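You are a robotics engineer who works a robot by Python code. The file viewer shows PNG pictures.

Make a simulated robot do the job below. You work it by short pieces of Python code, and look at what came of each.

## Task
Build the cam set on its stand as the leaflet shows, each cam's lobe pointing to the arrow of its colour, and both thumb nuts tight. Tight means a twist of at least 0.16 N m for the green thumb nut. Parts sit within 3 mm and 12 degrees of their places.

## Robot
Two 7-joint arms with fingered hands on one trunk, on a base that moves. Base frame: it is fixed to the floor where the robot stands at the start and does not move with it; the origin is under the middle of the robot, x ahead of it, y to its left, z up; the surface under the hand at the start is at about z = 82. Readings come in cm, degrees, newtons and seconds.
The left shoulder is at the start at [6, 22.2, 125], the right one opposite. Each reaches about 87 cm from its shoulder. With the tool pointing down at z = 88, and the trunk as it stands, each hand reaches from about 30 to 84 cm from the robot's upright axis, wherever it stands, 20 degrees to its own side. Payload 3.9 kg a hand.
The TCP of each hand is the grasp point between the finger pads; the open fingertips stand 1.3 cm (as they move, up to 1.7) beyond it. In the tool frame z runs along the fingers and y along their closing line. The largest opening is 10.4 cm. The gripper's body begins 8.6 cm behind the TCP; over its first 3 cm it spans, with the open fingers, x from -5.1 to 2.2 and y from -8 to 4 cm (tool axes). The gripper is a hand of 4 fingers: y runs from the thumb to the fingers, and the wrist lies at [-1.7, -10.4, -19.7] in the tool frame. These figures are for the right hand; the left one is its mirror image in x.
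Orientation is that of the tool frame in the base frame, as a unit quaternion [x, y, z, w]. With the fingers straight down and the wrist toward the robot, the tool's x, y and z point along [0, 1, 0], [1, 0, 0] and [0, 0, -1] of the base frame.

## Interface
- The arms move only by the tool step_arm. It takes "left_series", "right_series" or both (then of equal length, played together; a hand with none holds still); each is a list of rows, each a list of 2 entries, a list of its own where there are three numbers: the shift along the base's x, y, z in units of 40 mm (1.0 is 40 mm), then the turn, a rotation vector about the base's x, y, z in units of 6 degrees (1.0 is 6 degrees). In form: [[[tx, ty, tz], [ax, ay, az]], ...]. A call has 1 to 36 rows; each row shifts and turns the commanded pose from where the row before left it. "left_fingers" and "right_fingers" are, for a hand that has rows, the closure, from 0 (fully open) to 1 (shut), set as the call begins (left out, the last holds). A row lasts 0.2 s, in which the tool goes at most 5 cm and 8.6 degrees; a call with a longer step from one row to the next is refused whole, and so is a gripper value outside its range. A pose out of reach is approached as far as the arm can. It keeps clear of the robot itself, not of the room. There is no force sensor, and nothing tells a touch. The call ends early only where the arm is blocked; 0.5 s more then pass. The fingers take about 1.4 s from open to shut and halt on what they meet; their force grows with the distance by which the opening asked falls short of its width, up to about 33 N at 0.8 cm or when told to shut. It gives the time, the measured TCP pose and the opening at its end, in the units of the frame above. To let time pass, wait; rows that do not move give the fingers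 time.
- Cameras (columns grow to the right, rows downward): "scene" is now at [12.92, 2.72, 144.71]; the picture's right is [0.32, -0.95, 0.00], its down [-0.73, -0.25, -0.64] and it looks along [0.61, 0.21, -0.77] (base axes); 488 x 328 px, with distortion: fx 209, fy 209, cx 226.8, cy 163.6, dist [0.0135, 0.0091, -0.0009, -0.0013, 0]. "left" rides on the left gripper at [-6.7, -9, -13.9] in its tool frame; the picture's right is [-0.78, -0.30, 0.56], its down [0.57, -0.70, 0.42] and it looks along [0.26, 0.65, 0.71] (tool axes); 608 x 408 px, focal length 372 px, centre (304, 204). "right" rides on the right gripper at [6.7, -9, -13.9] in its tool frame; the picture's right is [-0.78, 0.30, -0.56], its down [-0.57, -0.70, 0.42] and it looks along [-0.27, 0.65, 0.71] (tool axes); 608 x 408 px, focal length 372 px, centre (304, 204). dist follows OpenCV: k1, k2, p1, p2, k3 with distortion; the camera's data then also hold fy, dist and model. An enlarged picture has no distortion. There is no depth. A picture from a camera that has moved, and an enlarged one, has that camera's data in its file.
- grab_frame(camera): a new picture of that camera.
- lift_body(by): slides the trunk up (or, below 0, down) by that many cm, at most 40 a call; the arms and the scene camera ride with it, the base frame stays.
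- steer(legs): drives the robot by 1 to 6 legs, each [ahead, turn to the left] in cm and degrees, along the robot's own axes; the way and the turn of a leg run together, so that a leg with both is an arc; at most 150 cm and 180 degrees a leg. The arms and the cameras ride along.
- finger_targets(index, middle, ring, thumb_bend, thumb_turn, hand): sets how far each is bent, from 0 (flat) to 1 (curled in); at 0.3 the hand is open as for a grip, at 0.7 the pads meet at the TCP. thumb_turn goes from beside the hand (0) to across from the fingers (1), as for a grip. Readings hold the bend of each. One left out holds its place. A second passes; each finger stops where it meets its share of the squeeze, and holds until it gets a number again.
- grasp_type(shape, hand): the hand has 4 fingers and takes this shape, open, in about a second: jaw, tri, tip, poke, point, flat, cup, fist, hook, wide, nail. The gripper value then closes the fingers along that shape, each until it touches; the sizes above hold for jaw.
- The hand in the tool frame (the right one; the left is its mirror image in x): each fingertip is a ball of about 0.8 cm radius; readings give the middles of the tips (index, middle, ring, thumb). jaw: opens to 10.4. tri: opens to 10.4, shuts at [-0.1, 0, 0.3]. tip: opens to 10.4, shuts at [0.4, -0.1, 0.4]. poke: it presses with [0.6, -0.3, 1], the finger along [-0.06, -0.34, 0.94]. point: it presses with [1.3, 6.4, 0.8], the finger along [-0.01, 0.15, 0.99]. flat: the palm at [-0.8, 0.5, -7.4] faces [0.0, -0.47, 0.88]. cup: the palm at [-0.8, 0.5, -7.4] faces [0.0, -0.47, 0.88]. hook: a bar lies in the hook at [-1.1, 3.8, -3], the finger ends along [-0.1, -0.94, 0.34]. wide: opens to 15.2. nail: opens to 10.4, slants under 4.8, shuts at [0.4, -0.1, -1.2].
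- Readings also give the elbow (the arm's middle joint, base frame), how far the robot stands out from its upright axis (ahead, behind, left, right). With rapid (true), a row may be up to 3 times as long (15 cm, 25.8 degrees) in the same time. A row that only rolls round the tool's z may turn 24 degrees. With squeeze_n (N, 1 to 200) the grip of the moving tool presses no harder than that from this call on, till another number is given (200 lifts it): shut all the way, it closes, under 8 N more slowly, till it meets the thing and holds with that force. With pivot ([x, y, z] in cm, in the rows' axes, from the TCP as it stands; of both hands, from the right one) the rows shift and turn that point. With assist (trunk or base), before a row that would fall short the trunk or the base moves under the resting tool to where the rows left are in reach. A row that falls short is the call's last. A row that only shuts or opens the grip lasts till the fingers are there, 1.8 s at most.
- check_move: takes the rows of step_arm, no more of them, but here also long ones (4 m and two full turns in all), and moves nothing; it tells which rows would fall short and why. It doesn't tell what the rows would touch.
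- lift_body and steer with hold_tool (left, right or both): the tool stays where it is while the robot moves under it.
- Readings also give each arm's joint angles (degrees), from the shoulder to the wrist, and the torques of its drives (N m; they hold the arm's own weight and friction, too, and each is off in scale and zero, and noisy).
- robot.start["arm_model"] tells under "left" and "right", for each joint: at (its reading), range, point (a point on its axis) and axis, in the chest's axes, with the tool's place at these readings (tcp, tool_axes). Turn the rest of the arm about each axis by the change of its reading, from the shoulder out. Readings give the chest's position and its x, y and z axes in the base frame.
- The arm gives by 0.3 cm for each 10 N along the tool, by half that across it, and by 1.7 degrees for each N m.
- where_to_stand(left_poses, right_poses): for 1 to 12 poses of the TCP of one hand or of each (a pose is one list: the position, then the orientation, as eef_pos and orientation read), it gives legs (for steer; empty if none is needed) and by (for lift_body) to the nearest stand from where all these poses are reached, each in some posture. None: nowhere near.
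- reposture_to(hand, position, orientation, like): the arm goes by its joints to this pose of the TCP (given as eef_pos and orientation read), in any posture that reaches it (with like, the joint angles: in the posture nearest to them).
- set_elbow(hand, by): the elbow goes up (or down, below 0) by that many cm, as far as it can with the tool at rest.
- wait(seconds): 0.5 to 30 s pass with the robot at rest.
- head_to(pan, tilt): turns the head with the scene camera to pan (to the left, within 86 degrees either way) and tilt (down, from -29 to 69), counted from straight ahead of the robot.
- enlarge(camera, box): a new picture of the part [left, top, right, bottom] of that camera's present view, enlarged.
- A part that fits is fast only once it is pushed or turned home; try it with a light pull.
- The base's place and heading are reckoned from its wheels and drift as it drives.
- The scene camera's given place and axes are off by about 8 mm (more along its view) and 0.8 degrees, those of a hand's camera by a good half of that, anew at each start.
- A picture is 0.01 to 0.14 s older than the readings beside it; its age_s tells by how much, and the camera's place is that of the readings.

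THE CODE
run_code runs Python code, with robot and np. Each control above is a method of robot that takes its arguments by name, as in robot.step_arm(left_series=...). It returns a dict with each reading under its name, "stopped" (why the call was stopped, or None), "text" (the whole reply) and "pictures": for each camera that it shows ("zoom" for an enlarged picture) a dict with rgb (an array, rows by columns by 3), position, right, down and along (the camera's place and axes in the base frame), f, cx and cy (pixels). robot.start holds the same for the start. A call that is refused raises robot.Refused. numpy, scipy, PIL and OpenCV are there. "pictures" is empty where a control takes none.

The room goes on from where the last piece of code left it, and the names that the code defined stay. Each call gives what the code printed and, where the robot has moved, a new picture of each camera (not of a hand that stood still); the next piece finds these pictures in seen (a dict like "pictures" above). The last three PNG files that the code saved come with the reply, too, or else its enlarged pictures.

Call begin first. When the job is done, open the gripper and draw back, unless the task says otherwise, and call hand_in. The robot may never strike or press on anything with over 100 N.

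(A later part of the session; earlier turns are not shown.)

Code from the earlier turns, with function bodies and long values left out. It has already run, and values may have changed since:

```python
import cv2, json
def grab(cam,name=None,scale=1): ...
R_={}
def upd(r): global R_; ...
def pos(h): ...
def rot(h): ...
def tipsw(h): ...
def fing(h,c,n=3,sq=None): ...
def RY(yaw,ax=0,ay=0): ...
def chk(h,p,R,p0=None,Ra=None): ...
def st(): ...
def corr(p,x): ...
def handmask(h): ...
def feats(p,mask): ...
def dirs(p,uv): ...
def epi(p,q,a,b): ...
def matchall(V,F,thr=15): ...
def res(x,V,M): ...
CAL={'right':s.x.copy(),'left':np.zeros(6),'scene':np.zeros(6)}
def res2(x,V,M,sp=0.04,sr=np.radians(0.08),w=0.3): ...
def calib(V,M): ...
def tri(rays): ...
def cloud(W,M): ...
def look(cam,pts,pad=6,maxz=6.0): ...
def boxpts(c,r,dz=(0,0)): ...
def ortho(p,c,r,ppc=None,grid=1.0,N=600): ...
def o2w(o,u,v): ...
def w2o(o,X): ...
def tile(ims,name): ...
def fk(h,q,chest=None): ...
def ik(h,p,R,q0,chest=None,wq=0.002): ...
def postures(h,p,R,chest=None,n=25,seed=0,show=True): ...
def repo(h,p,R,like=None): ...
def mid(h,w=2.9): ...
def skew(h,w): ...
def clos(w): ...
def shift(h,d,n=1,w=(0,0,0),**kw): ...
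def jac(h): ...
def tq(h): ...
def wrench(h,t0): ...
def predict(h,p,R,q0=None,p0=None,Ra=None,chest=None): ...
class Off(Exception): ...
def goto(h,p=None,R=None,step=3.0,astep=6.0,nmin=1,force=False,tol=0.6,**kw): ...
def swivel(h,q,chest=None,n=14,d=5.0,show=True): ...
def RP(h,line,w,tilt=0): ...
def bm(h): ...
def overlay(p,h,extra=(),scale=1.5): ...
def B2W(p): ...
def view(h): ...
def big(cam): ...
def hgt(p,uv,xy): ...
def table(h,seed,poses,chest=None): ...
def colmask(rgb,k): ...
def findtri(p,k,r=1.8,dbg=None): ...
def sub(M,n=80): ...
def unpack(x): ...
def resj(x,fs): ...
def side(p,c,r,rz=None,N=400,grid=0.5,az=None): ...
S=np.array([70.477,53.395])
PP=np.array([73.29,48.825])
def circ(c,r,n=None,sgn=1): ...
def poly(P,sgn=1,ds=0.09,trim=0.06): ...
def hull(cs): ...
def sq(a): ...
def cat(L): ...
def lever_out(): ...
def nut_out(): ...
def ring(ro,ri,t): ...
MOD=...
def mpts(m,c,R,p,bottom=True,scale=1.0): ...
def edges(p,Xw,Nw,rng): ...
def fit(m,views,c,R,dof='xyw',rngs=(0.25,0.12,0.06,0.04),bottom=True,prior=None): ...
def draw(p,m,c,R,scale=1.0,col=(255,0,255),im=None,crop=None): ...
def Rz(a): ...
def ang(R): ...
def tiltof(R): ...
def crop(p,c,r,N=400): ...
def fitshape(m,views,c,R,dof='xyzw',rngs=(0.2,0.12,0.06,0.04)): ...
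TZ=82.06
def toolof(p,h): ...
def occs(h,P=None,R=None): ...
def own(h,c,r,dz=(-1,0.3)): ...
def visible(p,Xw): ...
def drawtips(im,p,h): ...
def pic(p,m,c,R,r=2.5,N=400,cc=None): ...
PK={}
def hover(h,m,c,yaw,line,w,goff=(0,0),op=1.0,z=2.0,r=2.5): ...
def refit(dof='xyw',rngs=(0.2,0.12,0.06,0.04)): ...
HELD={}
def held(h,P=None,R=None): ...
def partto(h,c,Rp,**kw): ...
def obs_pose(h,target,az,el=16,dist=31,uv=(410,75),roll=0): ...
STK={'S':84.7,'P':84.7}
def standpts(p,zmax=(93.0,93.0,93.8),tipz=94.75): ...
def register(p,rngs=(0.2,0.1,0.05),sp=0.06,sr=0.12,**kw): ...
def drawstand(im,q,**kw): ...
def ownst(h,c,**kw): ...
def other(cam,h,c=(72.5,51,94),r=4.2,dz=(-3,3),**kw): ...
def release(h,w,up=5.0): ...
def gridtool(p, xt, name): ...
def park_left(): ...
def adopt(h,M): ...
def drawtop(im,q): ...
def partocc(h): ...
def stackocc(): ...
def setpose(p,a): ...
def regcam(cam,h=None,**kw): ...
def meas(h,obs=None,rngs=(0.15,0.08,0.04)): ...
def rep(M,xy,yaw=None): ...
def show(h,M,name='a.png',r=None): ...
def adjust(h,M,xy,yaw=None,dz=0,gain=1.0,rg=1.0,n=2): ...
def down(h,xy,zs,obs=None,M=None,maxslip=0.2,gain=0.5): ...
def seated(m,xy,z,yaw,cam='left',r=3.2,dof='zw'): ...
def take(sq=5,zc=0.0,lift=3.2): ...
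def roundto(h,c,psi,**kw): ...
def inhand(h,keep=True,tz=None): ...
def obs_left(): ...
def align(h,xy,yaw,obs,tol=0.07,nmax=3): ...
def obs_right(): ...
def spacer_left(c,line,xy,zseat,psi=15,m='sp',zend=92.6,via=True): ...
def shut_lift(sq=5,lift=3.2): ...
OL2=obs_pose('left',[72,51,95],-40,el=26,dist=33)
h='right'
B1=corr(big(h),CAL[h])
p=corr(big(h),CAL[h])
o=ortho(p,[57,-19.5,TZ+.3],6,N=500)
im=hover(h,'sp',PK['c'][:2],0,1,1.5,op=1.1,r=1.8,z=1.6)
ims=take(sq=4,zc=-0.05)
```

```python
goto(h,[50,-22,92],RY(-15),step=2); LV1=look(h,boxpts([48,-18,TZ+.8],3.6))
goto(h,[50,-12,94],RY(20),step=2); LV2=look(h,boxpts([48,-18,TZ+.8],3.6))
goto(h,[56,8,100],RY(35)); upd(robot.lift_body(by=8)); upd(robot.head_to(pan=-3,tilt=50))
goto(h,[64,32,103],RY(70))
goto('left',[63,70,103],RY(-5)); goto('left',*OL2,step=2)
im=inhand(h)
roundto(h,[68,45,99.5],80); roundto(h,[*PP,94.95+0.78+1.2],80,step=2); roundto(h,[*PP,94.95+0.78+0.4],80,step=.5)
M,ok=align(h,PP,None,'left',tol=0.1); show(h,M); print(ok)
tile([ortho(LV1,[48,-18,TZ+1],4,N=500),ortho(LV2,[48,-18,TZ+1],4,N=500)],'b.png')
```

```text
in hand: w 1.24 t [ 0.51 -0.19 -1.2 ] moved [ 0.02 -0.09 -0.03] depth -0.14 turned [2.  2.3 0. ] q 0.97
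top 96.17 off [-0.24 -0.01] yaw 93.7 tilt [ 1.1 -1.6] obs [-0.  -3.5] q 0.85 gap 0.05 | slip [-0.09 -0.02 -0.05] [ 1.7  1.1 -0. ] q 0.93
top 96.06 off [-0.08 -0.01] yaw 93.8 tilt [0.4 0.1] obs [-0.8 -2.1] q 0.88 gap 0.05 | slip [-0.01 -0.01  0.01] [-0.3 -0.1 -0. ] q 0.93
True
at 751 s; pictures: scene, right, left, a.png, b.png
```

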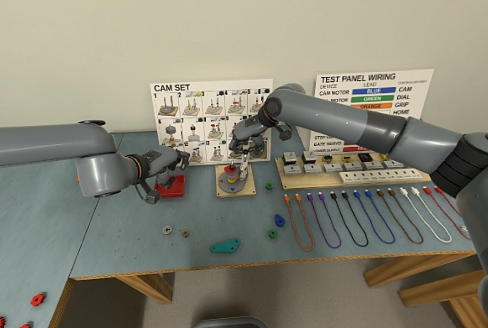

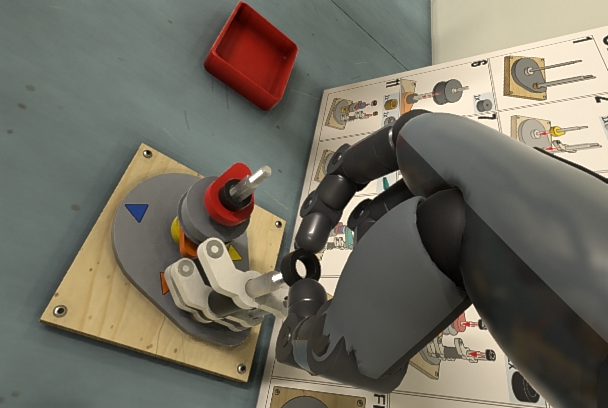

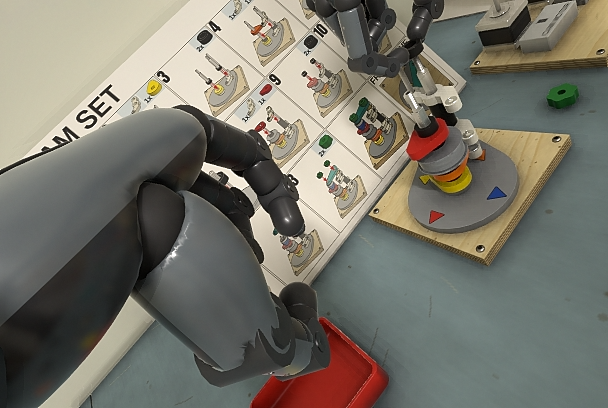

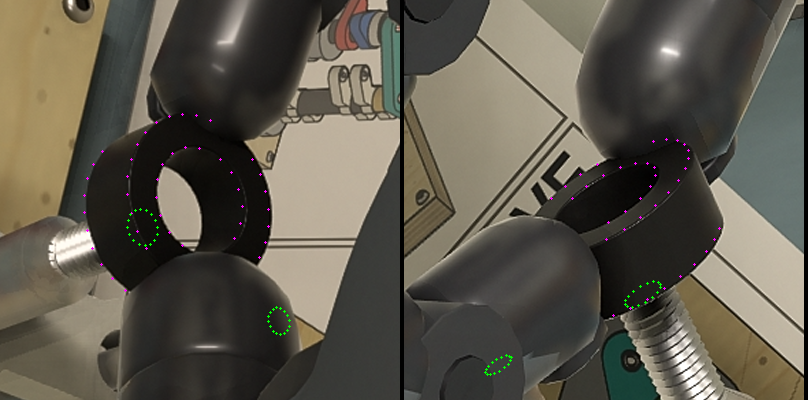

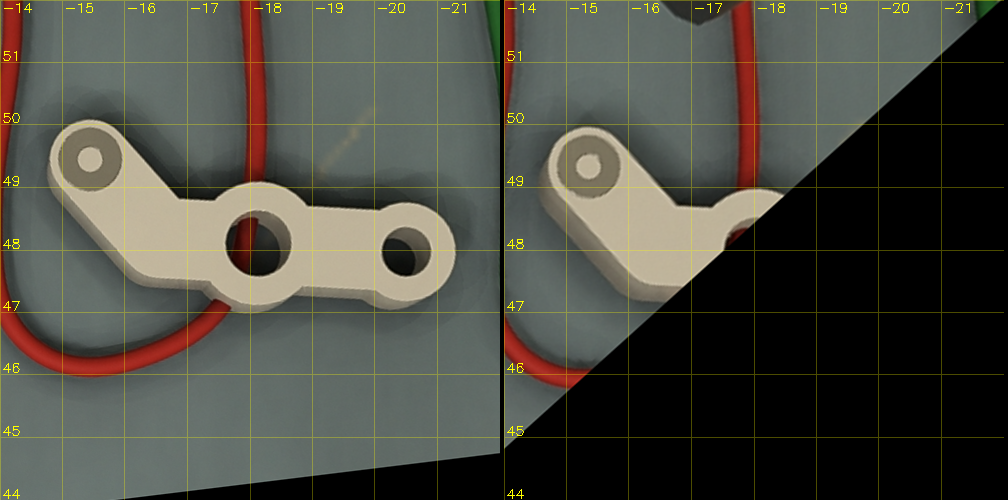

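```python
M=down(h,PP,[95.2,94.45,93.9,93.3],M=M,gain=0.4)
tile([crop(look('left',boxpts([*PP,94],3)),np.r_[PP,94],2.5,400),pic(M['V'][0],'sp',M['c'],M['R'],2)],'a.png')
if M['c'][2]<93.55 and M['slip'][2]<0.15:
    release(h,2.5); tile(seated('sp',PP,91.9,0),'b.png')
c4,R4,q,n=fit('lever',[LV1],[48.1,-18.15,TZ+1.1],Rz(-93),'xyzuvw',rngs=(0.3,0.15,0.08,0.04)); print(c4.round(2),round(ang(R4),1),tiltof(R4).round(1),q)
print('roller',(c4+R4.apply([-2.81,1.18,0])).round(2),'end',(c4+R4.apply([2.4,0,0])).round(2))
```

```text
top 95.31 off [0.03 0.05] yaw 93.8 tilt [0.3 2.2]  | slip [0.02 0.05 0.04] [-2.1 -0.1 -0. ] q 0.93
top 94.46 off [-0.01  0.06] yaw 93.8 tilt [0.2 2.2]  | slip [0.03 0.04 0.04] [-2.1 -0.1  0. ] q 0.99
top 93.90 off [-0.05 -0.02] yaw 93.7 tilt [-1.1  1.5]  | slip [0.03 0.05 0.05] [-1.5 -1.3 -0. ] q 0.86
top 93.27 off [-0.02 -0.04] yaw 93.9 tilt [-0.4  3.1]  | slip [0.02 0.05 0.04] [-2.9 -0.6 -0. ] q 0.92
sp top z 91.89 (expected 91.90) yaw 0.0 q 0.83
[ 48.17 -18.2   82.77] -93.3 [-0.4 -0.4] 1.0
roller [ 49.51 -15.46  82.8 ] end [ 48.03 -20.6   82.76]
at 758 s; pictures: scene, right, a.png, b.png
```

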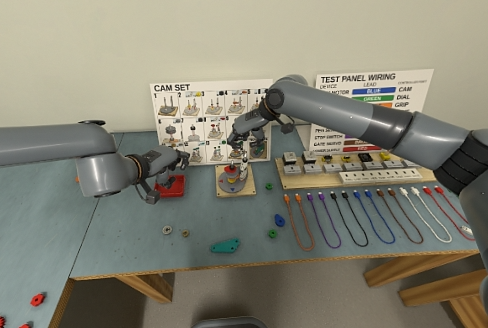

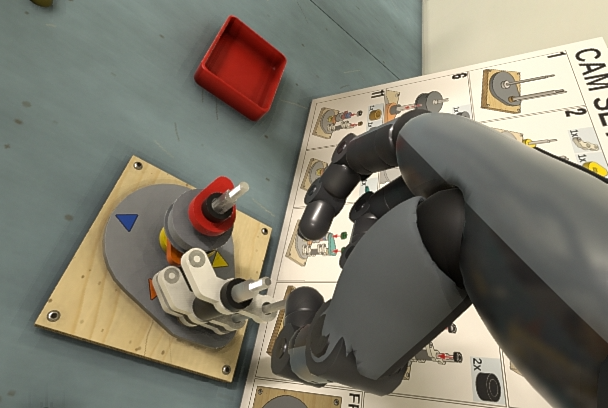

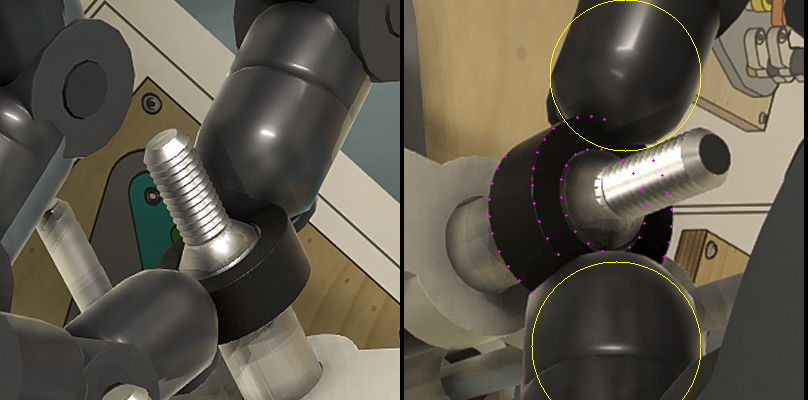

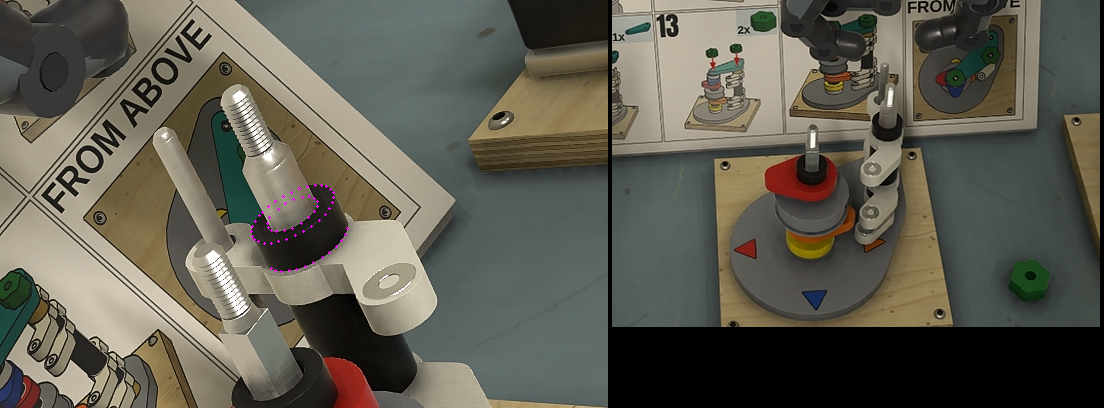

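```python
STK['P']=91.9
goto(h,[66,34,103],RY(65)); goto(h,[54,5,100],RY(20))
tg=np.array([48.1,-19.9,81.6]); q,mg,ez,e=predict(h,tg,RY(-19)); print(q.round(0),round(mg),round(ez),round(e,2))
goto(h,[49,-17,92],RY(-12)); st()
q,mg,ez,e=predict(h,tg,RY(-19)); print(q.round(0),round(mg),round(ez),round(e,2))
```

```text
[ 30.  87. -86.  43. 182. -30. -68.] -18 123 0.01
Traceback (most recent call last):
  File "code116", line 5, in <module>
    goto(h,[49,-17,92],RY(-12)); st()
    ~~~~^^^^^^^^^^^^^^^^^^^^^^^
  File "code30", line 20, in goto
    if mg<-4 or ez<98 or e>0.5: raise Off('preview: q %s margin %.0f elbow z %.0f err %.1f'%(q.round(0),mg,ez,e))
                                ^^^^^^^^^^^^^^^^^^^^^^^^^^^^^^^^^^^^^^^^^^^^^^^^^^^^^^^^^^^^^^^^^^^^^^^^^^^^^^^^^
Off: preview: q [ 39. 107. -87.  68. 169. -29. -60.] margin -5 elbow z 132 err 0.0
at 763 s; pictures: scene, right
```

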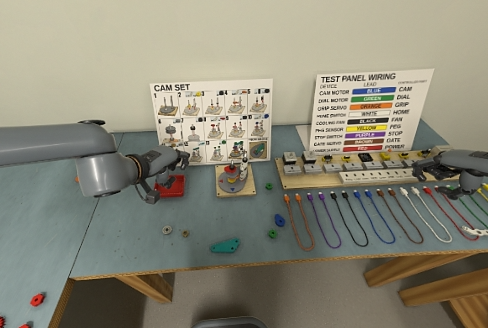

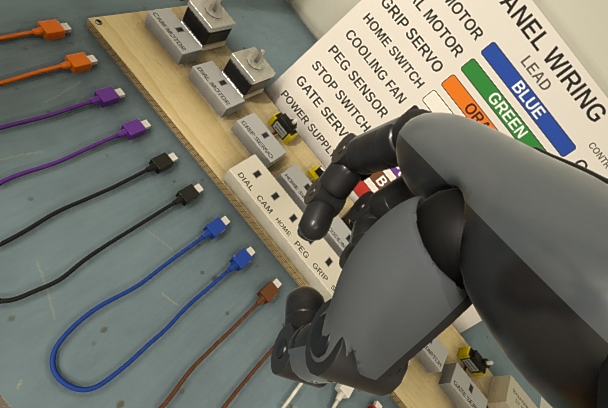

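```python
r=upd(robot.lift_body(by=-5,hold_tool='both')); print(r['stopped'])
upd(robot.set_elbow(hand=h,by=-9)); st()
q,mg,ez,e=predict(h,tg,RY(-19)); print(q.round(0),round(mg),round(ez),round(e,2))
goto(h,[49,-17,92],RY(-12))
im=hover(h,'lever',[48.15,-18.2],-93.3,-4.5,1.1,goff=(1.35,0),op=1.5,r=3.4,z=1.8); st()
p=corr(big(h),CAL[h]); o=ortho(p,[48,-19,TZ+.5],5,N=500); 
for X in tipsw(h)[[0,3]]: u,v=w2o(o,X); cv2.circle(o['rgb'],(int(u),int(v)),int(0.8*o['ppc']),(0,255,255),1)
tile([im,o],'a.png')
```

```text
None
left [63.55 69.38 98.03] yaw -28.7 z [ 0.201 -0.17  -0.965] w 2.52 nail q [89.2, 86.9, -96.6, 124.6, -124.8, 25.7, -125.4] elbow [34.03, 104.37, 129.07]
right [ 53.93   4.95 100.11] yaw 19.8 z [-0.002 -0.003 -1.   ] w 2.52 nail q [101.9, 133.8, -114.5, 116.4, 113.5, -46.3, -28.9] elbow [11.73, 8.88, 127.16]
t 766.1 base [12.26, 57.99, 0.3] chest [12.6, 57.62, 120.13]
[ 174.  134. -200.   51.  125.  -32.  -41.] -53 118 0.03
Traceback (most recent call last):
  File "code117", line 6, in <module>
    im=hover(h,'lever',[48.15,-18.2],-93.3,-4.5,1.1,goff=(1.35,0),op=1.5,r=3.4,z=1.8); st()
  File "code59", line 43, in hover
    goto(h,tgt(z),R,step=2)
    ~~~~^^^^^^^^^^^^^^^^^^^
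  File "code30", line 20, in goto
    if mg<-4 or ez<98 or e>0.5: raise Off('preview: q %s margin %.0f elbow z %.0f err %.1f'%(q.round(0),mg,ez,e))
                                ^^^^^^^^^^^^^^^^^^^^^^^^^^^^^^^^^^^^^^^^^^^^^^^^^^^^^^^^^^^^^^^^^^^^^^^^^^^^^^^^^
Off: preview: q [  66.   95. -132.   52.  199.  -30.  -71.] margin -35 elbow z 125 err 0.0
at 770 s; pictures: scene, right
```

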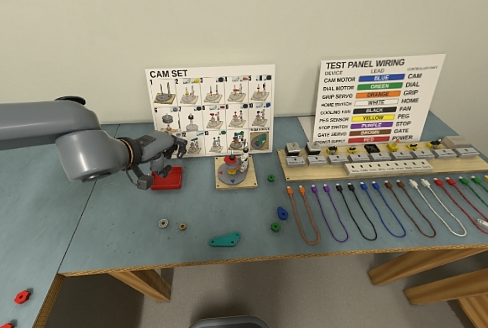

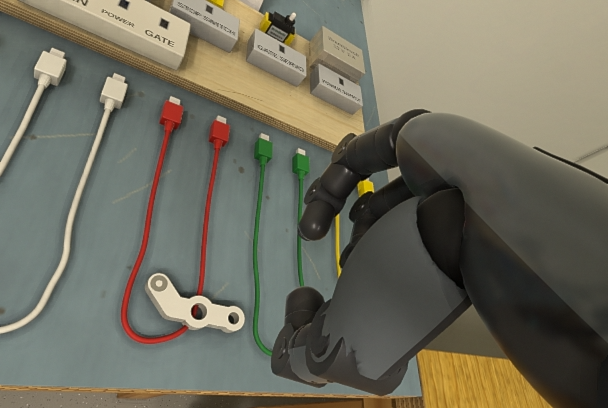

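```python
st(); out=swivel(h,R_['right_joint angles'],n=12)
```

```text
left [63.56 69.37 98.02] yaw -28.7 z [ 0.201 -0.17  -0.965] w 2.52 nail q [89.1, 86.8, -96.6, 124.6, -125.0, 25.7, -125.2] elbow [34.34, 104.38, 129.1]
right [ 47.89 -20.18  92.09] yaw -21.5 z [-0.001  0.002 -1.   ] w 2.52 nail q [95.3, 114.2, -136.3, 70.6, 146.2, -28.5, -36.9] elbow [20.32, 7.48, 128.73]
t 769.5 base [12.26, 57.99, 0.3] chest [12.48, 57.61, 120.15]
[ 187.  168. -126.   65.   40.  -77.  -34.] margin -21 elbow [ 24.  14. 106.]
[ 172.  161. -137.   69.   58.  -68.  -25.] margin -14 elbow [ 19.  12. 108.]
[ 158.  150. -147.   71.   76.  -57.  -19.] margin -3 elbow [ 16.  10. 113.]
[ 144.  138. -154.   72.   95.  -44.  -18.] margin -7 elbow [ 15.   8. 119.]
[ 131.  126. -157.   72.  116.  -34.  -22.] margin -10 elbow [ 17.   8. 124.]
[ 116.  118. -152.   71.  135.  -30.  -31.] margin -5 elbow [ 19.   8. 128.]
[  84.  114. -127.   71.  149.  -28.  -38.] margin 15 elbow [ 21.   8. 129.]
[  63.  113. -107.   71.  153.  -28.  -40.] margin 11 elbow [ 21.   8. 129.]
[ 41. 113. -86.  71. 157. -28. -41.] margin 7 elbow [ 21.   8. 129.]
[ 19. 113. -66.  70. 160. -28. -42.] margin 4 elbow [ 21.   8. 129.]
[ -3. 113. -45.  69. 163. -28. -43.] margin 1 elbow [ 22.   8. 129.]
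[-24. 113. -25.  67. 167. -29. -45.] margin -3 elbow [ 22.   8. 129.]
at 770 s; pictures: none, as the robot has not moved
```

```python
print(chk(h,tg,RY(-21.5))[:250])
for cz in (120,114,108):
    for sd in ([25,85,-45,60,125,-30,-20],):
        q,e=ik(h,tg,RY(-21.5),np.array(sd,float),[12.5,57.6,cz,0.3],wq=0.004); print(cz,q.round(0),round(e,2),fk(h,q,[12.5,57.6,cz,0.3])[2][3].round(0))
q,e=ik(h,pos(h),rot(h),np.array([25,90,-45,70,125,-30,-20.]),wq=0.004); print('here',q.round(0),e,fk(h,q)[2][3].round(0),predict(h,tg,RY(-21.5),q0=q))
```

```text
every row is in reach
right fingertips at the last pose, as now bent (base frame): [[50.3, -19.7, 82.6], [47.5, -20.7, 86.1], [46.4, -22.4, 86.9], [46.2, -19.1, 82.8]]
120 [ -4.  96. -39.  62. 147. -24. -40.] 0.01 [ 21.   6. 121.]
114 [  6. 107. -53.  67. 159. -26. -44.] 0.01 [ 22.   7. 120.]
108 [ 18. 115. -64.  71. 159. -29. -41.] 0.01 [ 21.   8. 118.]
here [ 15. 112. -62.  69. 160. -29. -42.] 0.009635774517041269 [ 21.   8. 129.] (array([ 14.02667218,  97.60532726, -61.94613493,  59.44044853,
       160.52318236, -24.04686883, -49.09154989]), np.float64(3.3611525728232436), np.float64(121.95825628365574), np.float64(0.001080794506485767))
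at 770 s; pictures: scene
```

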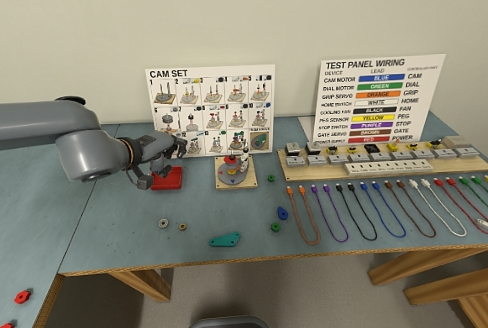

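```python
goto(h,[pos(h)[0],pos(h)[1],88],step=1.5,force=True); print(R_['right_joint angles'],R_['right_elbow'])
goto(h,[pos(h)[0],pos(h)[1],84],step=1.5,force=True); print(R_['right_joint angles'],R_['right_elbow'])
im=hover(h,'lever',[48.15,-18.2],-93.3,-4.5,1.1,goff=(1.35,0),op=1.5,r=3.4,z=1.8); st()
p=corr(big(h),CAL[h]); o=ortho(p,[48,-19,TZ+.5],5,N=500); 
for X in tipsw(h)[[0,3]]: u,v=w2o(o,X); cv2.circle(o['rgb'],(int(u),int(v)),int(0.8*o['ppc']),(0,255,255),1)
tile([im,o],'a.png')
```

```text
[42.5, 107.3, -91.7, 65.9, 164.4, -26.5, -48.4] [23.13, 7.15, 127.02]
[21.8, 101.7, -71.4, 61.5, 165.0, -25.3, -50.5] [23.56, 6.87, 124.08]
part [ 48.   -18.32  82.84] yaw -93.5 q 0.91 n 253 err [-0.14  0.09] open 2.52
left [63.55 69.35 98.03] yaw -28.7 z [ 0.201 -0.17  -0.965] w 2.52 nail q [89.3, 86.9, -96.6, 124.6, -124.6, 25.7, -125.5] elbow [34.38, 104.32, 129.12]
right [ 47.94 -20.2   83.34] yaw -21.5 z [-0.002 -0.001 -1.   ] w 2.52 nail q [21.0, 101.1, -70.8, 61.2, 165.0, -24.9, -50.8] elbow [23.63, 6.95, 123.7]
t 773.0 base [12.26, 57.99, 0.3] chest [12.5, 57.57, 119.99]
at 773 s; pictures: scene, right, a.png
```

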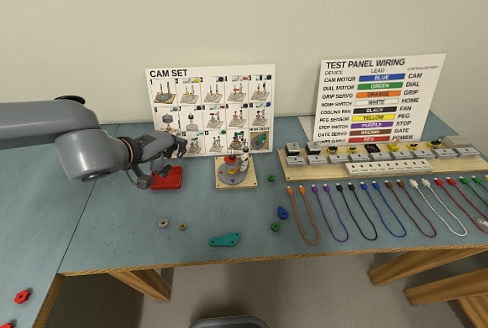

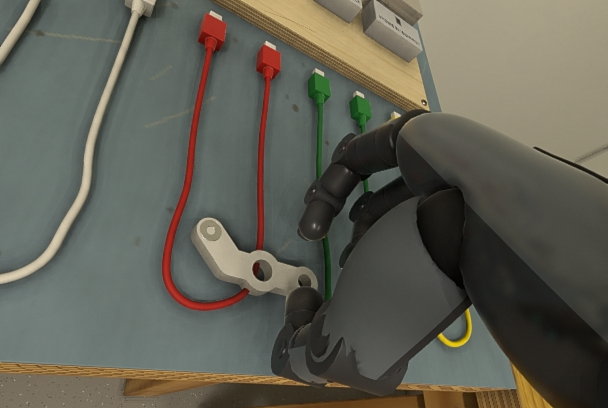

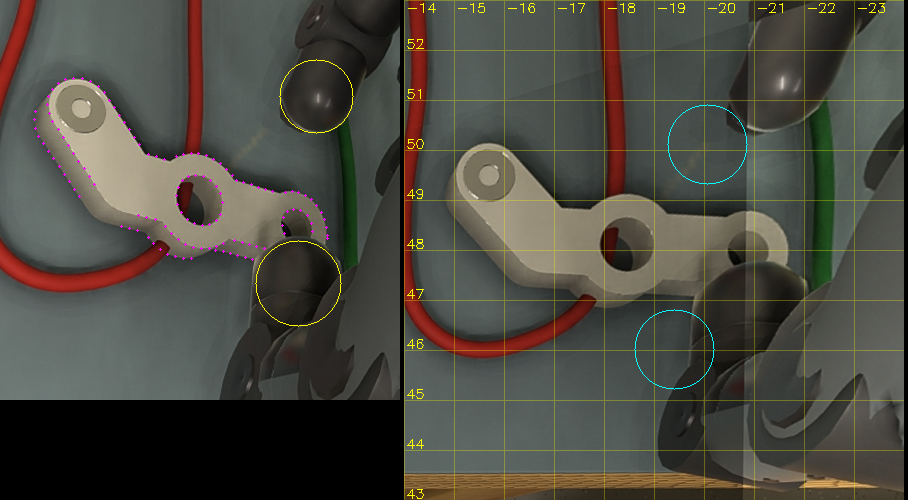

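```python
ims=take(sq=5,zc=-0.05,lift=2.4); ims.append(cv2.resize(np.asarray(grab(h)['rgb']),(447,300))); tile(ims,'a.png'); print(R_['right_joint angles'])
```

```text
err [-0.12  0.04] z 82.16 82.17
err [-0.08 -0.06] z 81.66 81.64 w 2.53
err [-0.05 -0.06] z 81.64 81.63 w 2.54
shut: w 0.91 part [ 47.86 -18.11  82.84] yaw -94.9 q 0.65 err [-0.22  0.01]
in hand: w 0.91 t [ 1.69 -0.66 -1.36] moved [ 0.04 -0.04 -0.15] depth 0.22 turned [-0.9  0.2  0.8] q 0.97
[4.2, 101.7, -51.1, 64.0, 157.4, -24.3, -45.0]
at 779 s; pictures: scene, right, a.png
```

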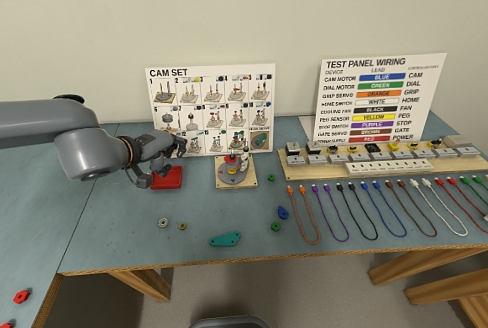

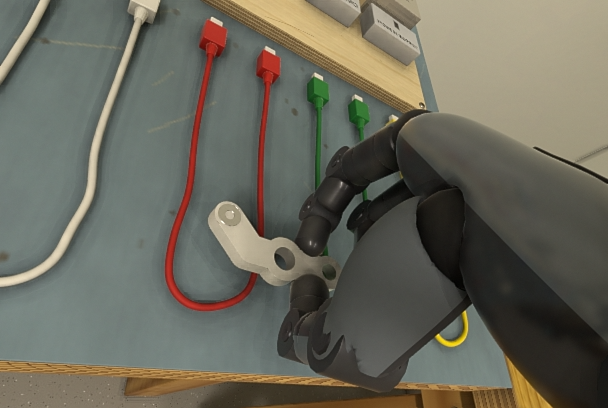

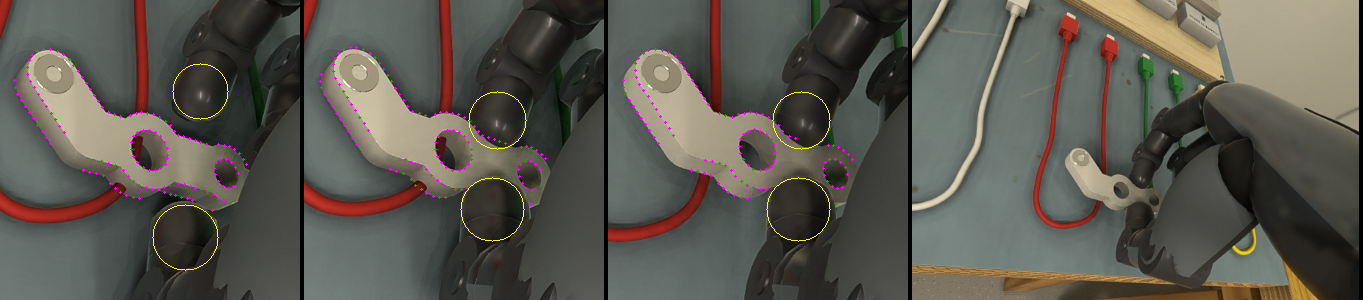

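```python
goto(h,[50,-18,93],RY(-12),step=2,force=True); print(R_['right_joint angles'],R_['right_elbow'])
goto(h,[60,0,98],RY(25)); print(R_['right_joint angles'],R_['right_elbow'])
r=upd(robot.lift_body(by=5,hold_tool='both'))
goto(h,[66,30,101],RY(65)); st()
im=inhand(h)
partto(h,[68,45,99.5],Rz(0.1))
partto(h,[*PP,94.95+0.78+1.3],Rz(0.1),step=2); partto(h,[*PP,94.95+0.78+0.45],Rz(0.1),step=.5)
M,ok=align(h,PP,0.1,'left'); show(h,M); print(ok); st()
```

```text
[-4.3, 111.6, -39.3, 67.8, 162.4, -33.6, -51.0] [22.07, 7.6, 129.06]
[4.0, 113.2, -26.8, 87.4, 147.4, -44.1, -55.0] [22.37, 8.34, 130.84]
left [63.54 69.39 98.03] yaw -28.7 z [ 0.201 -0.17  -0.965] w 2.52 nail q [80.3, 82.4, -93.7, 123.3, -139.3, 25.9, -115.4] elbow [36.16, 104.18, 131.36]
right [ 65.84  29.96 101.04] yaw 64.9 z [-0.     0.008 -1.   ] w 0.87 nail q [30.3, 82.3, -30.5, 111.4, 106.8, -58.9, -37.0] elbow [29.33, 7.94, 123.26]
t 787.2 base [12.26, 57.99, 0.3] chest [12.47, 57.56, 125.05]
in hand: w 0.87 t [ 1.66 -0.61 -1.21] moved [ 0.01 -0.1  -0.03] depth 0.10 turned [-1.8 -1.8  2.4] q 0.99
top 96.15 off [-0.06 -0.1 ] yaw -4.1 tilt [-0.9 -3.6] obs [-1.1 -3.1] q 0.87 gap 0.02 | slip [-0.09  0.02  0.02] [ 3.7 -0.8 -4.6] q 0.97
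top 96.10 off [-0.01  0.05] yaw -1.2 tilt [ 0.1 -1. ] obs [-0.  -0.8] q 0.93 gap 0.05 | slip [ 0.03  0.03 -0.04] [ 0.1 -0.  -0.2] q 0.95
top 96.11 off [-0.04 -0.01] yaw -0.5 tilt [ 0.  -0.2] obs [0.1 0.1] q 0.96 gap 0.03 | slip [ 0.02  0.02 -0.06] [ 0.1 -0.  -0. ] q 0.96
True
left [63.55 69.38 98.02] yaw -28.7 z [ 0.201 -0.17  -0.965] w 2.52 nail q [80.3, 82.4, -93.7, 123.3, -139.3, 25.9, -115.3] elbow [35.82, 104.15, 131.5]
right [75.01 48.83 94.93] yaw 74.6 z [-0.068 -0.041 -0.997] w 0.77 nail q [56.2, 43.6, -51.9, 83.5, 89.6, -65.6, -32.7] elbow [44.43, 21.45, 116.15]
t 792.8 base [12.26, 57.99, 0.3] chest [12.56, 57.6, 125.07]
at 793 s; pictures: scene, right, a.png
```

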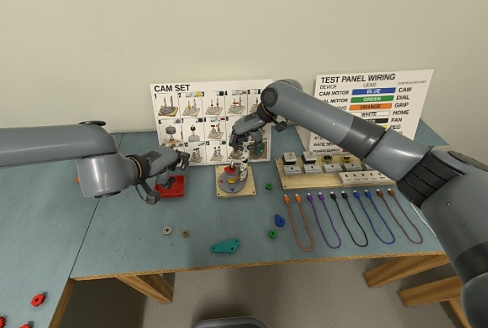

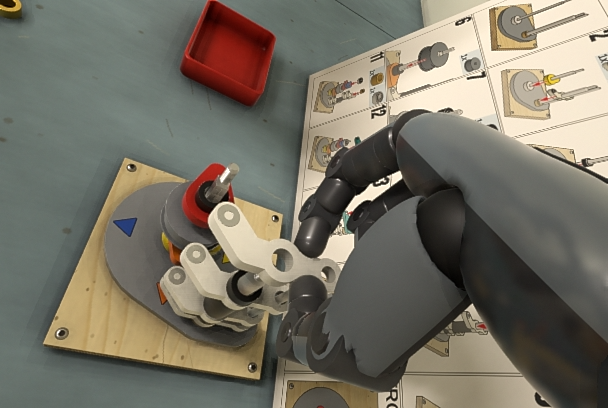

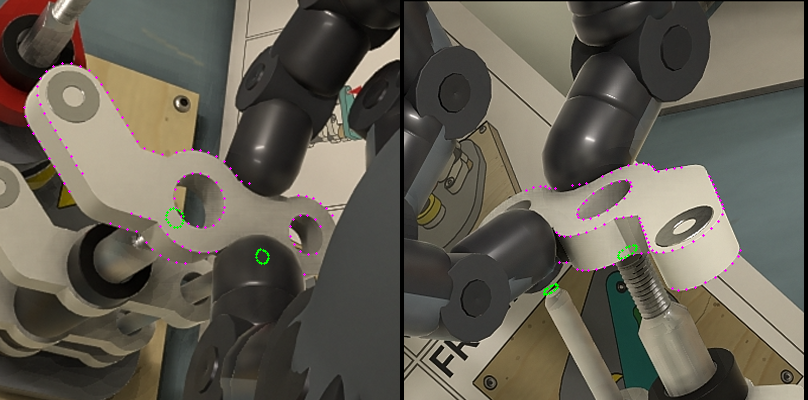

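```python
M=down(h,PP,[95.3,94.5,93.95,93.45],M=M,gain=0.4)
tile([crop(look('left',boxpts([*PP,94],3)),np.r_[PP,94],3.5,400),pic(M['V'][0],'lever',M['c'],M['R'],3.5)],'a.png')
if M['c'][2]<93.7 and M['slip'][2]<0.15:
    release(h,2.4); tile(seated('lever',PP,92.7,0),'b.png')
```

```text
top 95.34 off [-0.06  0.04] yaw -0.3 tilt [0.5 1.6]  | slip [0.   0.02 0.01] [-1.8  0.3  0.2] q 0.98
top 94.45 off [-0.    0.09] yaw -0.4 tilt [0.3 1.4]  | slip [0.   0.01 0.01] [-1.7  0.1  0.1] q 0.95
top 94.06 off [0.09 0.03] yaw 0.7 tilt [2.7 0.8]  | slip [0.05 0.   0.02] [-1.1  2.6  1.1] q 0.93
top 93.47 off [ 0.04 -0.02] yaw -0.5 tilt [3.7 0.6]  | slip [0.05 0.03 0.04] [-0.7  3.6  0.1] q 0.91
lever top z 92.70 (expected 92.70) yaw 0.2 q 0.93
at 800 s; pictures: scene, right, a.png, b.png
```

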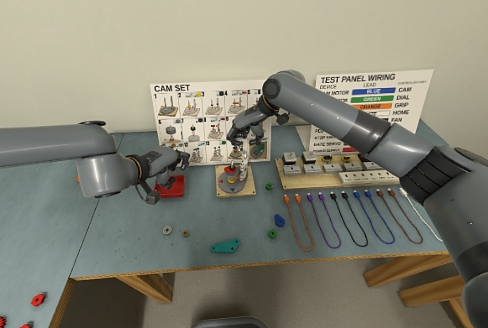

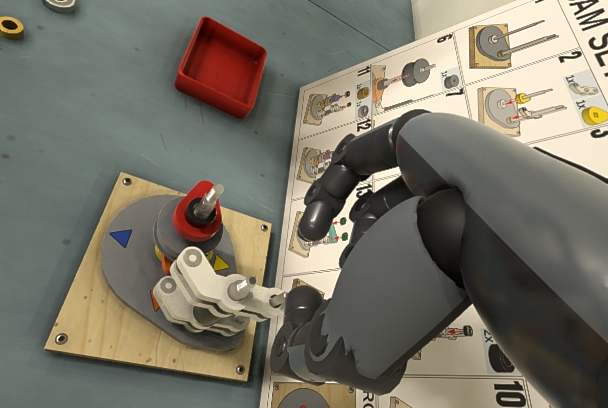

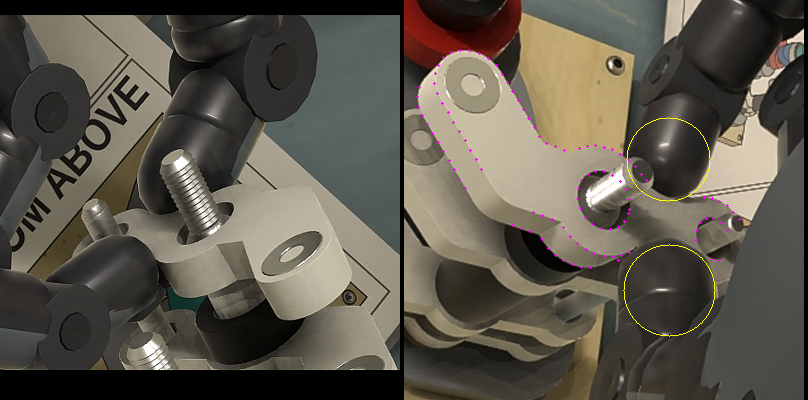

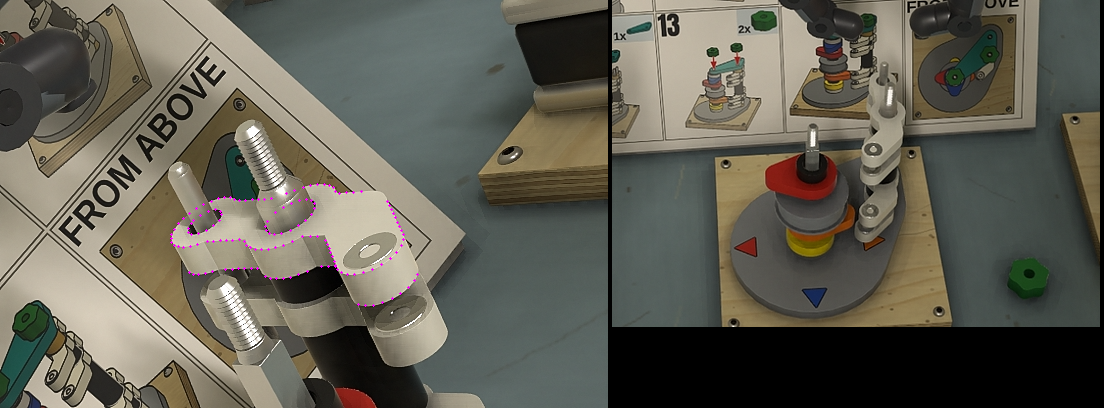

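```python
STK['P']=92.7; STK['extra']+=[(np.array([70.5,50.0,92.3]),0.8),(np.array([71.5,49.1,92.3]),0.8),(np.array([75.5,48.8,92.3]),0.8)]
goto(h,[68,40,102],RY(65))
def route(h,W_,q=None):
    q=np.array(R_[h+'_joint angles'] if q is None else q)
    for p,R in W_:
        q,mg,ez,e=predict(h,np.array(p,float),RY(R) if np.isscalar(R) else R,q0=q); print(p,R if np.isscalar(R) else '',q.round(0),'mg',round(mg),'ez',round(ez),round(e,2))
    return q
_=route(h,[([62,36,96],20),([60,36,93],-30),([56,38,90],-84),([54.65,39.26,81.6],-84),([56,38,92],-84),([62,38,96],-20),([66,44,99],60),([70.5,53.4,92],70)])
_=route(h,[([62,36,96],20),([60,36,93],-30),([56,38,90],-70),([54.65,39.26,81.6],-70)])
```

```text
[62, 36, 96] 20 [ 18.  81. -41. 134.  41. -51.  48.] mg 10 ez 120 0.0
[60, 36, 93] -30 [ 18.  60. -48. 133.  14. -93.  94.] mg 9 ez 110 0.0
[56, 38, 90] -84 [  18.   32.  -48.  118.    8. -131.  132.] mg -16 ez 102 0.0
[54.65, 39.26, 81.6] -84 [  15.   30.  -55.  109.    5. -121.  138.] mg -13 ez 100 0.0
[56, 38, 92] -84 [  19.   31.  -46.  120.    9. -134.  131.] mg -19 ez 101 0.0
[62, 38, 96] -20 [ 22.  60. -46. 133.  19. -90.  85.] mg -16 ez 103 0.0
[66, 44, 99] 60 [ 40.  68. -45. 120.  79. -55.  -6.] mg 10 ez 112 0.0
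[70.5, 53.4, 92] 70 [ 49.  46. -56.  99.  76. -54. -17.] mg 27 ez 114 0.0
[62, 36, 96] 20 [ 18.  81. -41. 134.  41. -51.  48.] mg 10 ez 120 0.0
[60, 36, 93] -30 [ 18.  60. -48. 133.  14. -93.  94.] mg 9 ez 110 0.0
[56, 38, 90] -70 [  18.   38.  -51.  124.    7. -124.  124.] mg -9 ez 103 0.0
[54.65, 39.26, 81.6] -70 [  15.   36.  -59.  114.    3. -114.  129.] mg -6 ez 102 0.0
at 802 s; pictures: scene, right
```

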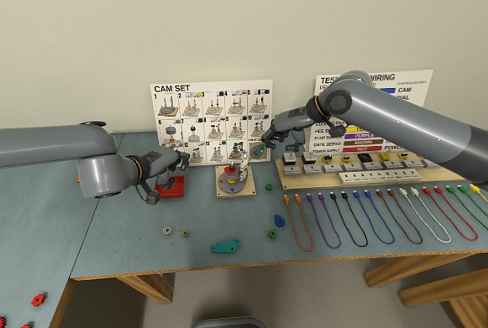

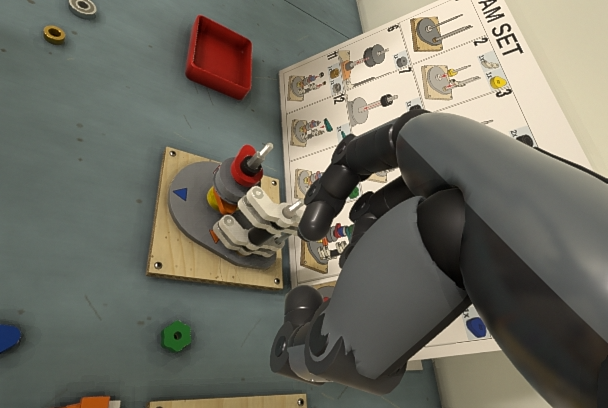

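```python
q,e=ik(h,np.array([64,40,96.]),RY(20),np.array([70,70,-90,125,50,-55,70.]),wq=0.006); print(q.round(0),e,fk(h,q)[2][3].round(0))
_=route(h,[([62,39,93],-30),([56,39,87],-80),([54.65,39.26,81.6],-80),([56,39,87],-80),([62,39,93],-30),([65,41,99],20),([66,44,99],60),([70.5,53.4,92],70)],q)
st()
```

```text
[ 64.  84. -89. 132.  35. -42.  69.] 0.00586347578937368 [ 34.   9. 128.]
[62, 39, 93] -30 [ 58.  70. -87. 132.  29. -84. 117.] mg 11 ez 123 0.0
[56, 39, 87] -80 [  48.   52.  -80.  123.   44. -113.  162.] mg 2 ez 114 0.0
[54.65, 39.26, 81.6] -80 [  45.   49.  -85.  118.   39. -109.  164.] mg 4 ez 112 0.0
[56, 39, 87] -80 [  48.   52.  -80.  123.   44. -113.  162.] mg 2 ez 113 0.0
[62, 39, 93] -30 [ 58.  70. -87. 132.  29. -84. 117.] mg 4 ez 115 0.0
[65, 41, 99] 20 [ 67.  84. -87. 132.  42. -45.  66.] mg 10 ez 123 0.0
[66, 44, 99] 60 [ 79.  79. -91. 121.  91. -32.  -3.] mg 13 ez 129 0.0
[70.5, 53.4, 92] 70 [ 76.  54. -91. 100.  95. -32. -14.] mg 26 ez 126 0.0
left [63.56 69.39 98.02] yaw -28.7 z [ 0.201 -0.17  -0.965] w 2.52 nail q [80.1, 82.3, -93.7, 123.2, -139.6, 25.9, -115.1] elbow [35.97, 103.74, 131.74]
right [ 68.06  39.91 101.95] yaw 65.0 z [ 0.004  0.001 -1.   ] w 2.42 nail q [41.7, 70.2, -39.4, 113.5, 92.4, -60.0, -20.7] elbow [35.29, 10.89, 119.79]
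t 801.6 base [12.26, 57.99, 0.3] chest [12.55, 57.55, 125.31]
at 802 s; pictures: none, as the robot has not moved
```

```python
def putdown(h,c,Rp,w):
    t=MOD[HELD[h]['m']]['t']
    partto(h,[c[0],c[1],TZ+t+3],Rp,step=2); partto(h,[c[0],c[1],TZ+t+0.6],Rp,step=1)
    shift(h,[0,0,TZ+t+0.03-held(h)[0][2]],3); print('down',held(h)[0].round(2),pos(h))
    m=HELD[h]['m']; fing(h,clos(w),4); HELD.pop(h); shift(h,[0,0,3],3)
    p=own(h,[c[0],c[1],TZ+t],3); c2,R2,q,n=fit(m,[p],[c[0],c[1],TZ+t],Rp,'xyw',rngs=(0.4,0.25,0.12,0.06,0.04)); print('lies at',c2.round(2),round(ang(R2),1),q)
    return c2,R2,pic(p,m,c2,R2,3,300)
goto(h,[56,39,94],RY(97))
im=hover(h,'cam',[54.65,39.26],17.2,107,2.7,op=1.1,r=2.6,z=2.2)
ims=take(sq=5,zc=-0.04)
if R_['right_grip_width']>2:
    cb,Rb,im2=putdown(h,[55,47],Rz(78),3.7); tile(ims+[im2],'a.png'); st()
```

```text
part [54.63 39.2  82.82] yaw 17.3 q 0.96 n 194 err [-0.05 -0.02] open 3.81
err [-0.08  0.01] z 82.18 82.2
err [-0.06  0.06] z 81.59 81.72 w 3.8
err [-0.03 -0.04] z 81.57 81.54 w 3.82
shut: w 2.34 part [54.7  39.11 82.82] yaw 19.2 q 0.96 err [ 0.09 -0.06]
in hand: w 2.34 t [ 0.37 -0.13 -1.29] moved [ 0.04  0.09 -0.12] depth 0.01 turned [-0.8  0.5  0.9] q 0.97
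down [55.02 47.08 82.76] [55.11 47.42 81.6 ]
lies at [54.92 46.94 82.82] 77.5 0.9027027027027027
left [63.55 69.38 98.02] yaw -28.7 z [ 0.201 -0.17  -0.965] w 2.52 nail q [80.3, 82.4, -93.7, 123.2, -139.4, 25.9, -115.2] elbow [35.86, 104.1, 131.73]
right [55.02 47.41 84.64] yaw 154.4 z [-0.002  0.018 -1.   ] w 3.74 nail q [44.6, 45.0, -59.1, 99.7, 98.3, -90.0, -98.3] elbow [40.85, 19.4, 111.9]
t 819.9 base [12.26, 57.99, 0.3] chest [12.62, 57.66, 125.19]
at 820 s; pictures: scene, right, a.png
```

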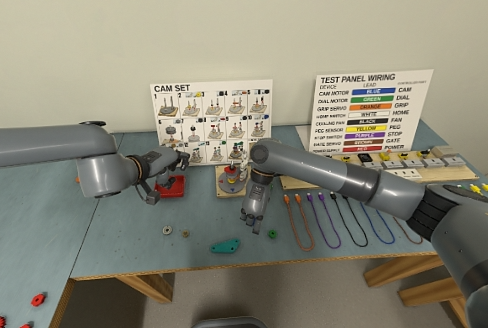

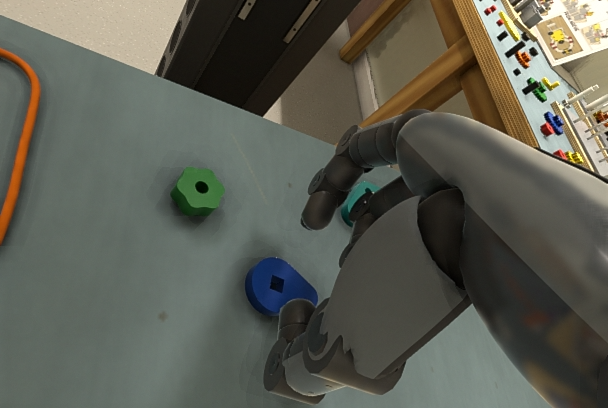

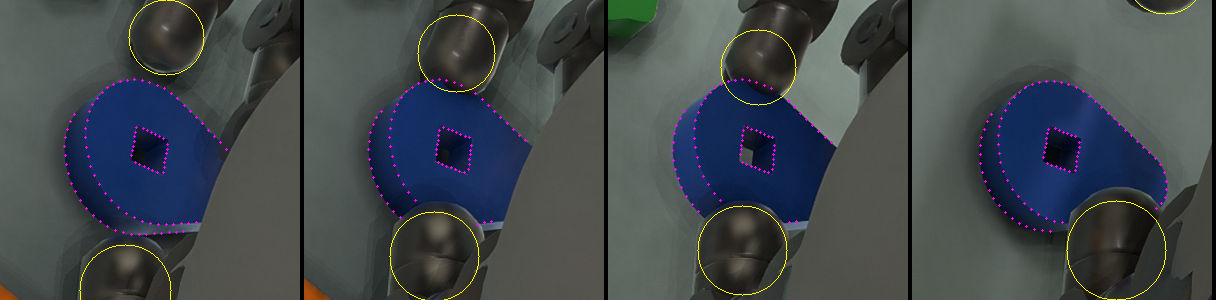

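```python
W_=[([55,45,90],150),([60,41,92],80),([61,42,91],10),([57,46,87],-35),([55,47,81.6],-35)]
_=route(h,W_)
for p,y in W_[:4]: goto(h,p,RY(y))
im=hover(h,'cam',cb[:2],77.5,-24.5,2.7,op=1.1,r=2.6,z=2.0); st(); tile([im],'a.png')
```

```text
[55, 45, 90] 150 [ 45.  53. -54. 107. 103. -92. -92.] mg 23 ez 113 0.0
[60, 41, 92] 80 [ 30.  71. -44. 120.  92. -54. -37.] mg 24 ez 115 0.0
[61, 42, 91] 10 [ 14.  58. -45. 130.  18. -68.  57.] mg 13 ez 109 0.0
[57, 46, 87] -35 [  13.   32.  -56.  121.   -9. -104.   94.] mg 11 ez 100 0.0
[55, 47, 81.6] -35 [ 10.  31. -61. 115. -13. -98.  99.] mg 14 ez 100 0.0
part [55.03 46.84 82.82] yaw 77.9 q 0.92 n 188 err [ 0.12 -0.06] open 3.74
left [63.54 69.39 98.03] yaw -28.7 z [ 0.201 -0.17  -0.965] w 2.52 nail q [80.4, 82.4, -93.7, 123.3, -139.3, 25.9, -115.3] elbow [35.86, 104.1, 131.73]
right [54.74 46.52 83.65] yaw -35.5 z [ 0.001  0.003 -1.   ] w 3.74 nail q [9.5, 31.9, -59.5, 118.5, -12.9, -100.5, 97.5] elbow [26.31, 22.61, 100.13]
t 830.3 base [12.26, 57.99, 0.3] chest [12.41, 57.64, 125.16]
at 830 s; pictures: scene, right, a.png
```

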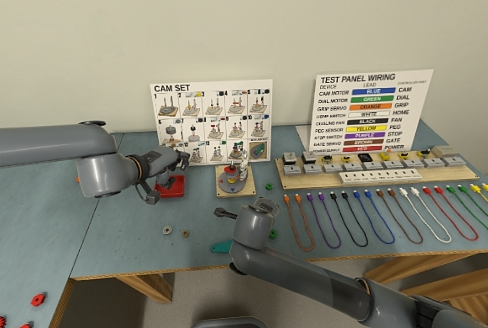

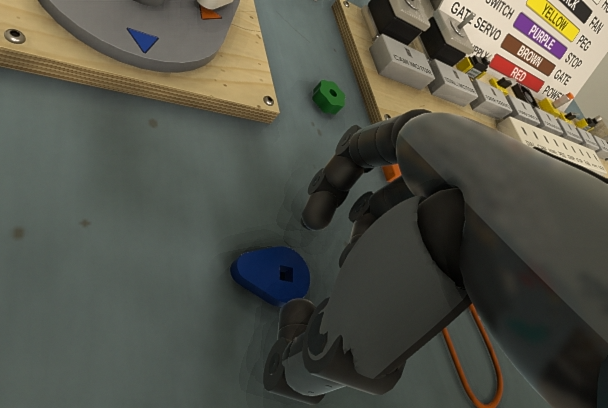

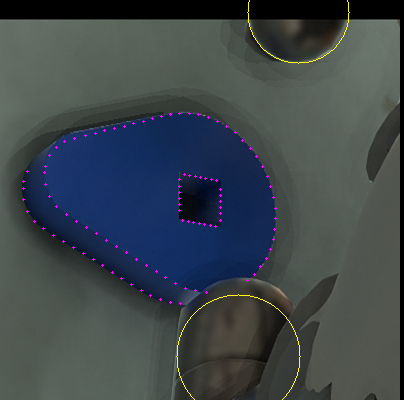

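```python
tile(take(sq=5,zc=-0.04),'b.png')
if R_['right_grip_width']>2:
    W_=[([58,45,89],-25),([63,42,96],15),([65,44,99.5],60)]
    _=route(h,W_)
    for p,y in W_: goto(h,p,RY(y),step=2)
    partto(h,[67,52,99.5],Rz(180.3))
    partto(h,[*S,94.95+0.78+1.3],Rz(180.3),step=2); partto(h,[*S,94.95+0.78+0.4],Rz(180.3),step=.5)
    M,ok=align(h,S,180.3,'left',tol=0.06); show(h,M); print(ok); st()
```

```text
err [ 0.07 -0.04] z 82.18 82.12
err [0.01 0.12] z 81.54 81.58 w 3.76
shut: w 2.51 part [55.   47.02 82.82] yaw 79.0 q 0.91 err [0.01 0.16]
in hand: w 2.43 t [ 0.6  -0.15 -1.25] moved [ 0.01 -0.08 -0.13] depth -0.10 turned [-0.1 -1.7  0.1] q 0.93
[58, 45, 89] -25 [ 14.  38. -53. 125.  -4. -98.  86.] mg 15 ez 101 0.0
[63, 42, 96] 15 [ 18.  58. -38. 131.  30. -71.  48.] mg 12 ez 103 0.0
[65, 44, 99.5] 60 [ 33.  63. -36. 122.  75. -62.  -6.] mg 13 ez 111 0.0
top 96.12 off [-0.1   0.01] yaw -179.4 tilt [-0.5 -0.3] obs [-1.6 -0. ] q 0.71 gap 0.00 | slip [-0.09 -0.05  0.09] [ 0.3 -0.6  0.2] q 0.90
top 96.13 off [-0.11  0.01] yaw -179.9 tilt [0.2 0.1] obs [-1.1  0.4] q 0.81 gap 0.01 | slip [-0.03 -0.02  0.05] [0.1 0.1 0.1] q 0.90
top 96.11 off [0.03 0.03] yaw -179.4 tilt [-0.1 -0.3] obs [-1.2 -0.3] q 0.74 gap 0.00 | slip [ 0.05  0.03 -0.07] [-0.1 -0.2 -0.2] q 0.90
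True
left [63.56 69.39 98.02] yaw -28.7 z [ 0.201 -0.17  -0.965] w 2.52 nail q [80.5, 82.5, -93.8, 123.3, -139.0, 25.9, -115.5] elbow [35.86, 104.1, 131.73]
right [71.07 53.29 95.  ] yaw 65.8 z [-0.009 -0.031 -0.999] w 2.43 nail q [46.1, 42.4, -47.7, 100.7, 68.9, -63.6, -11.3] elbow [41.89, 20.52, 112.18]
t 845.0 base [12.26, 57.99, 0.3] chest [12.56, 57.57, 125.06]
at 845 s; pictures: scene, right, b.png, a.png
```

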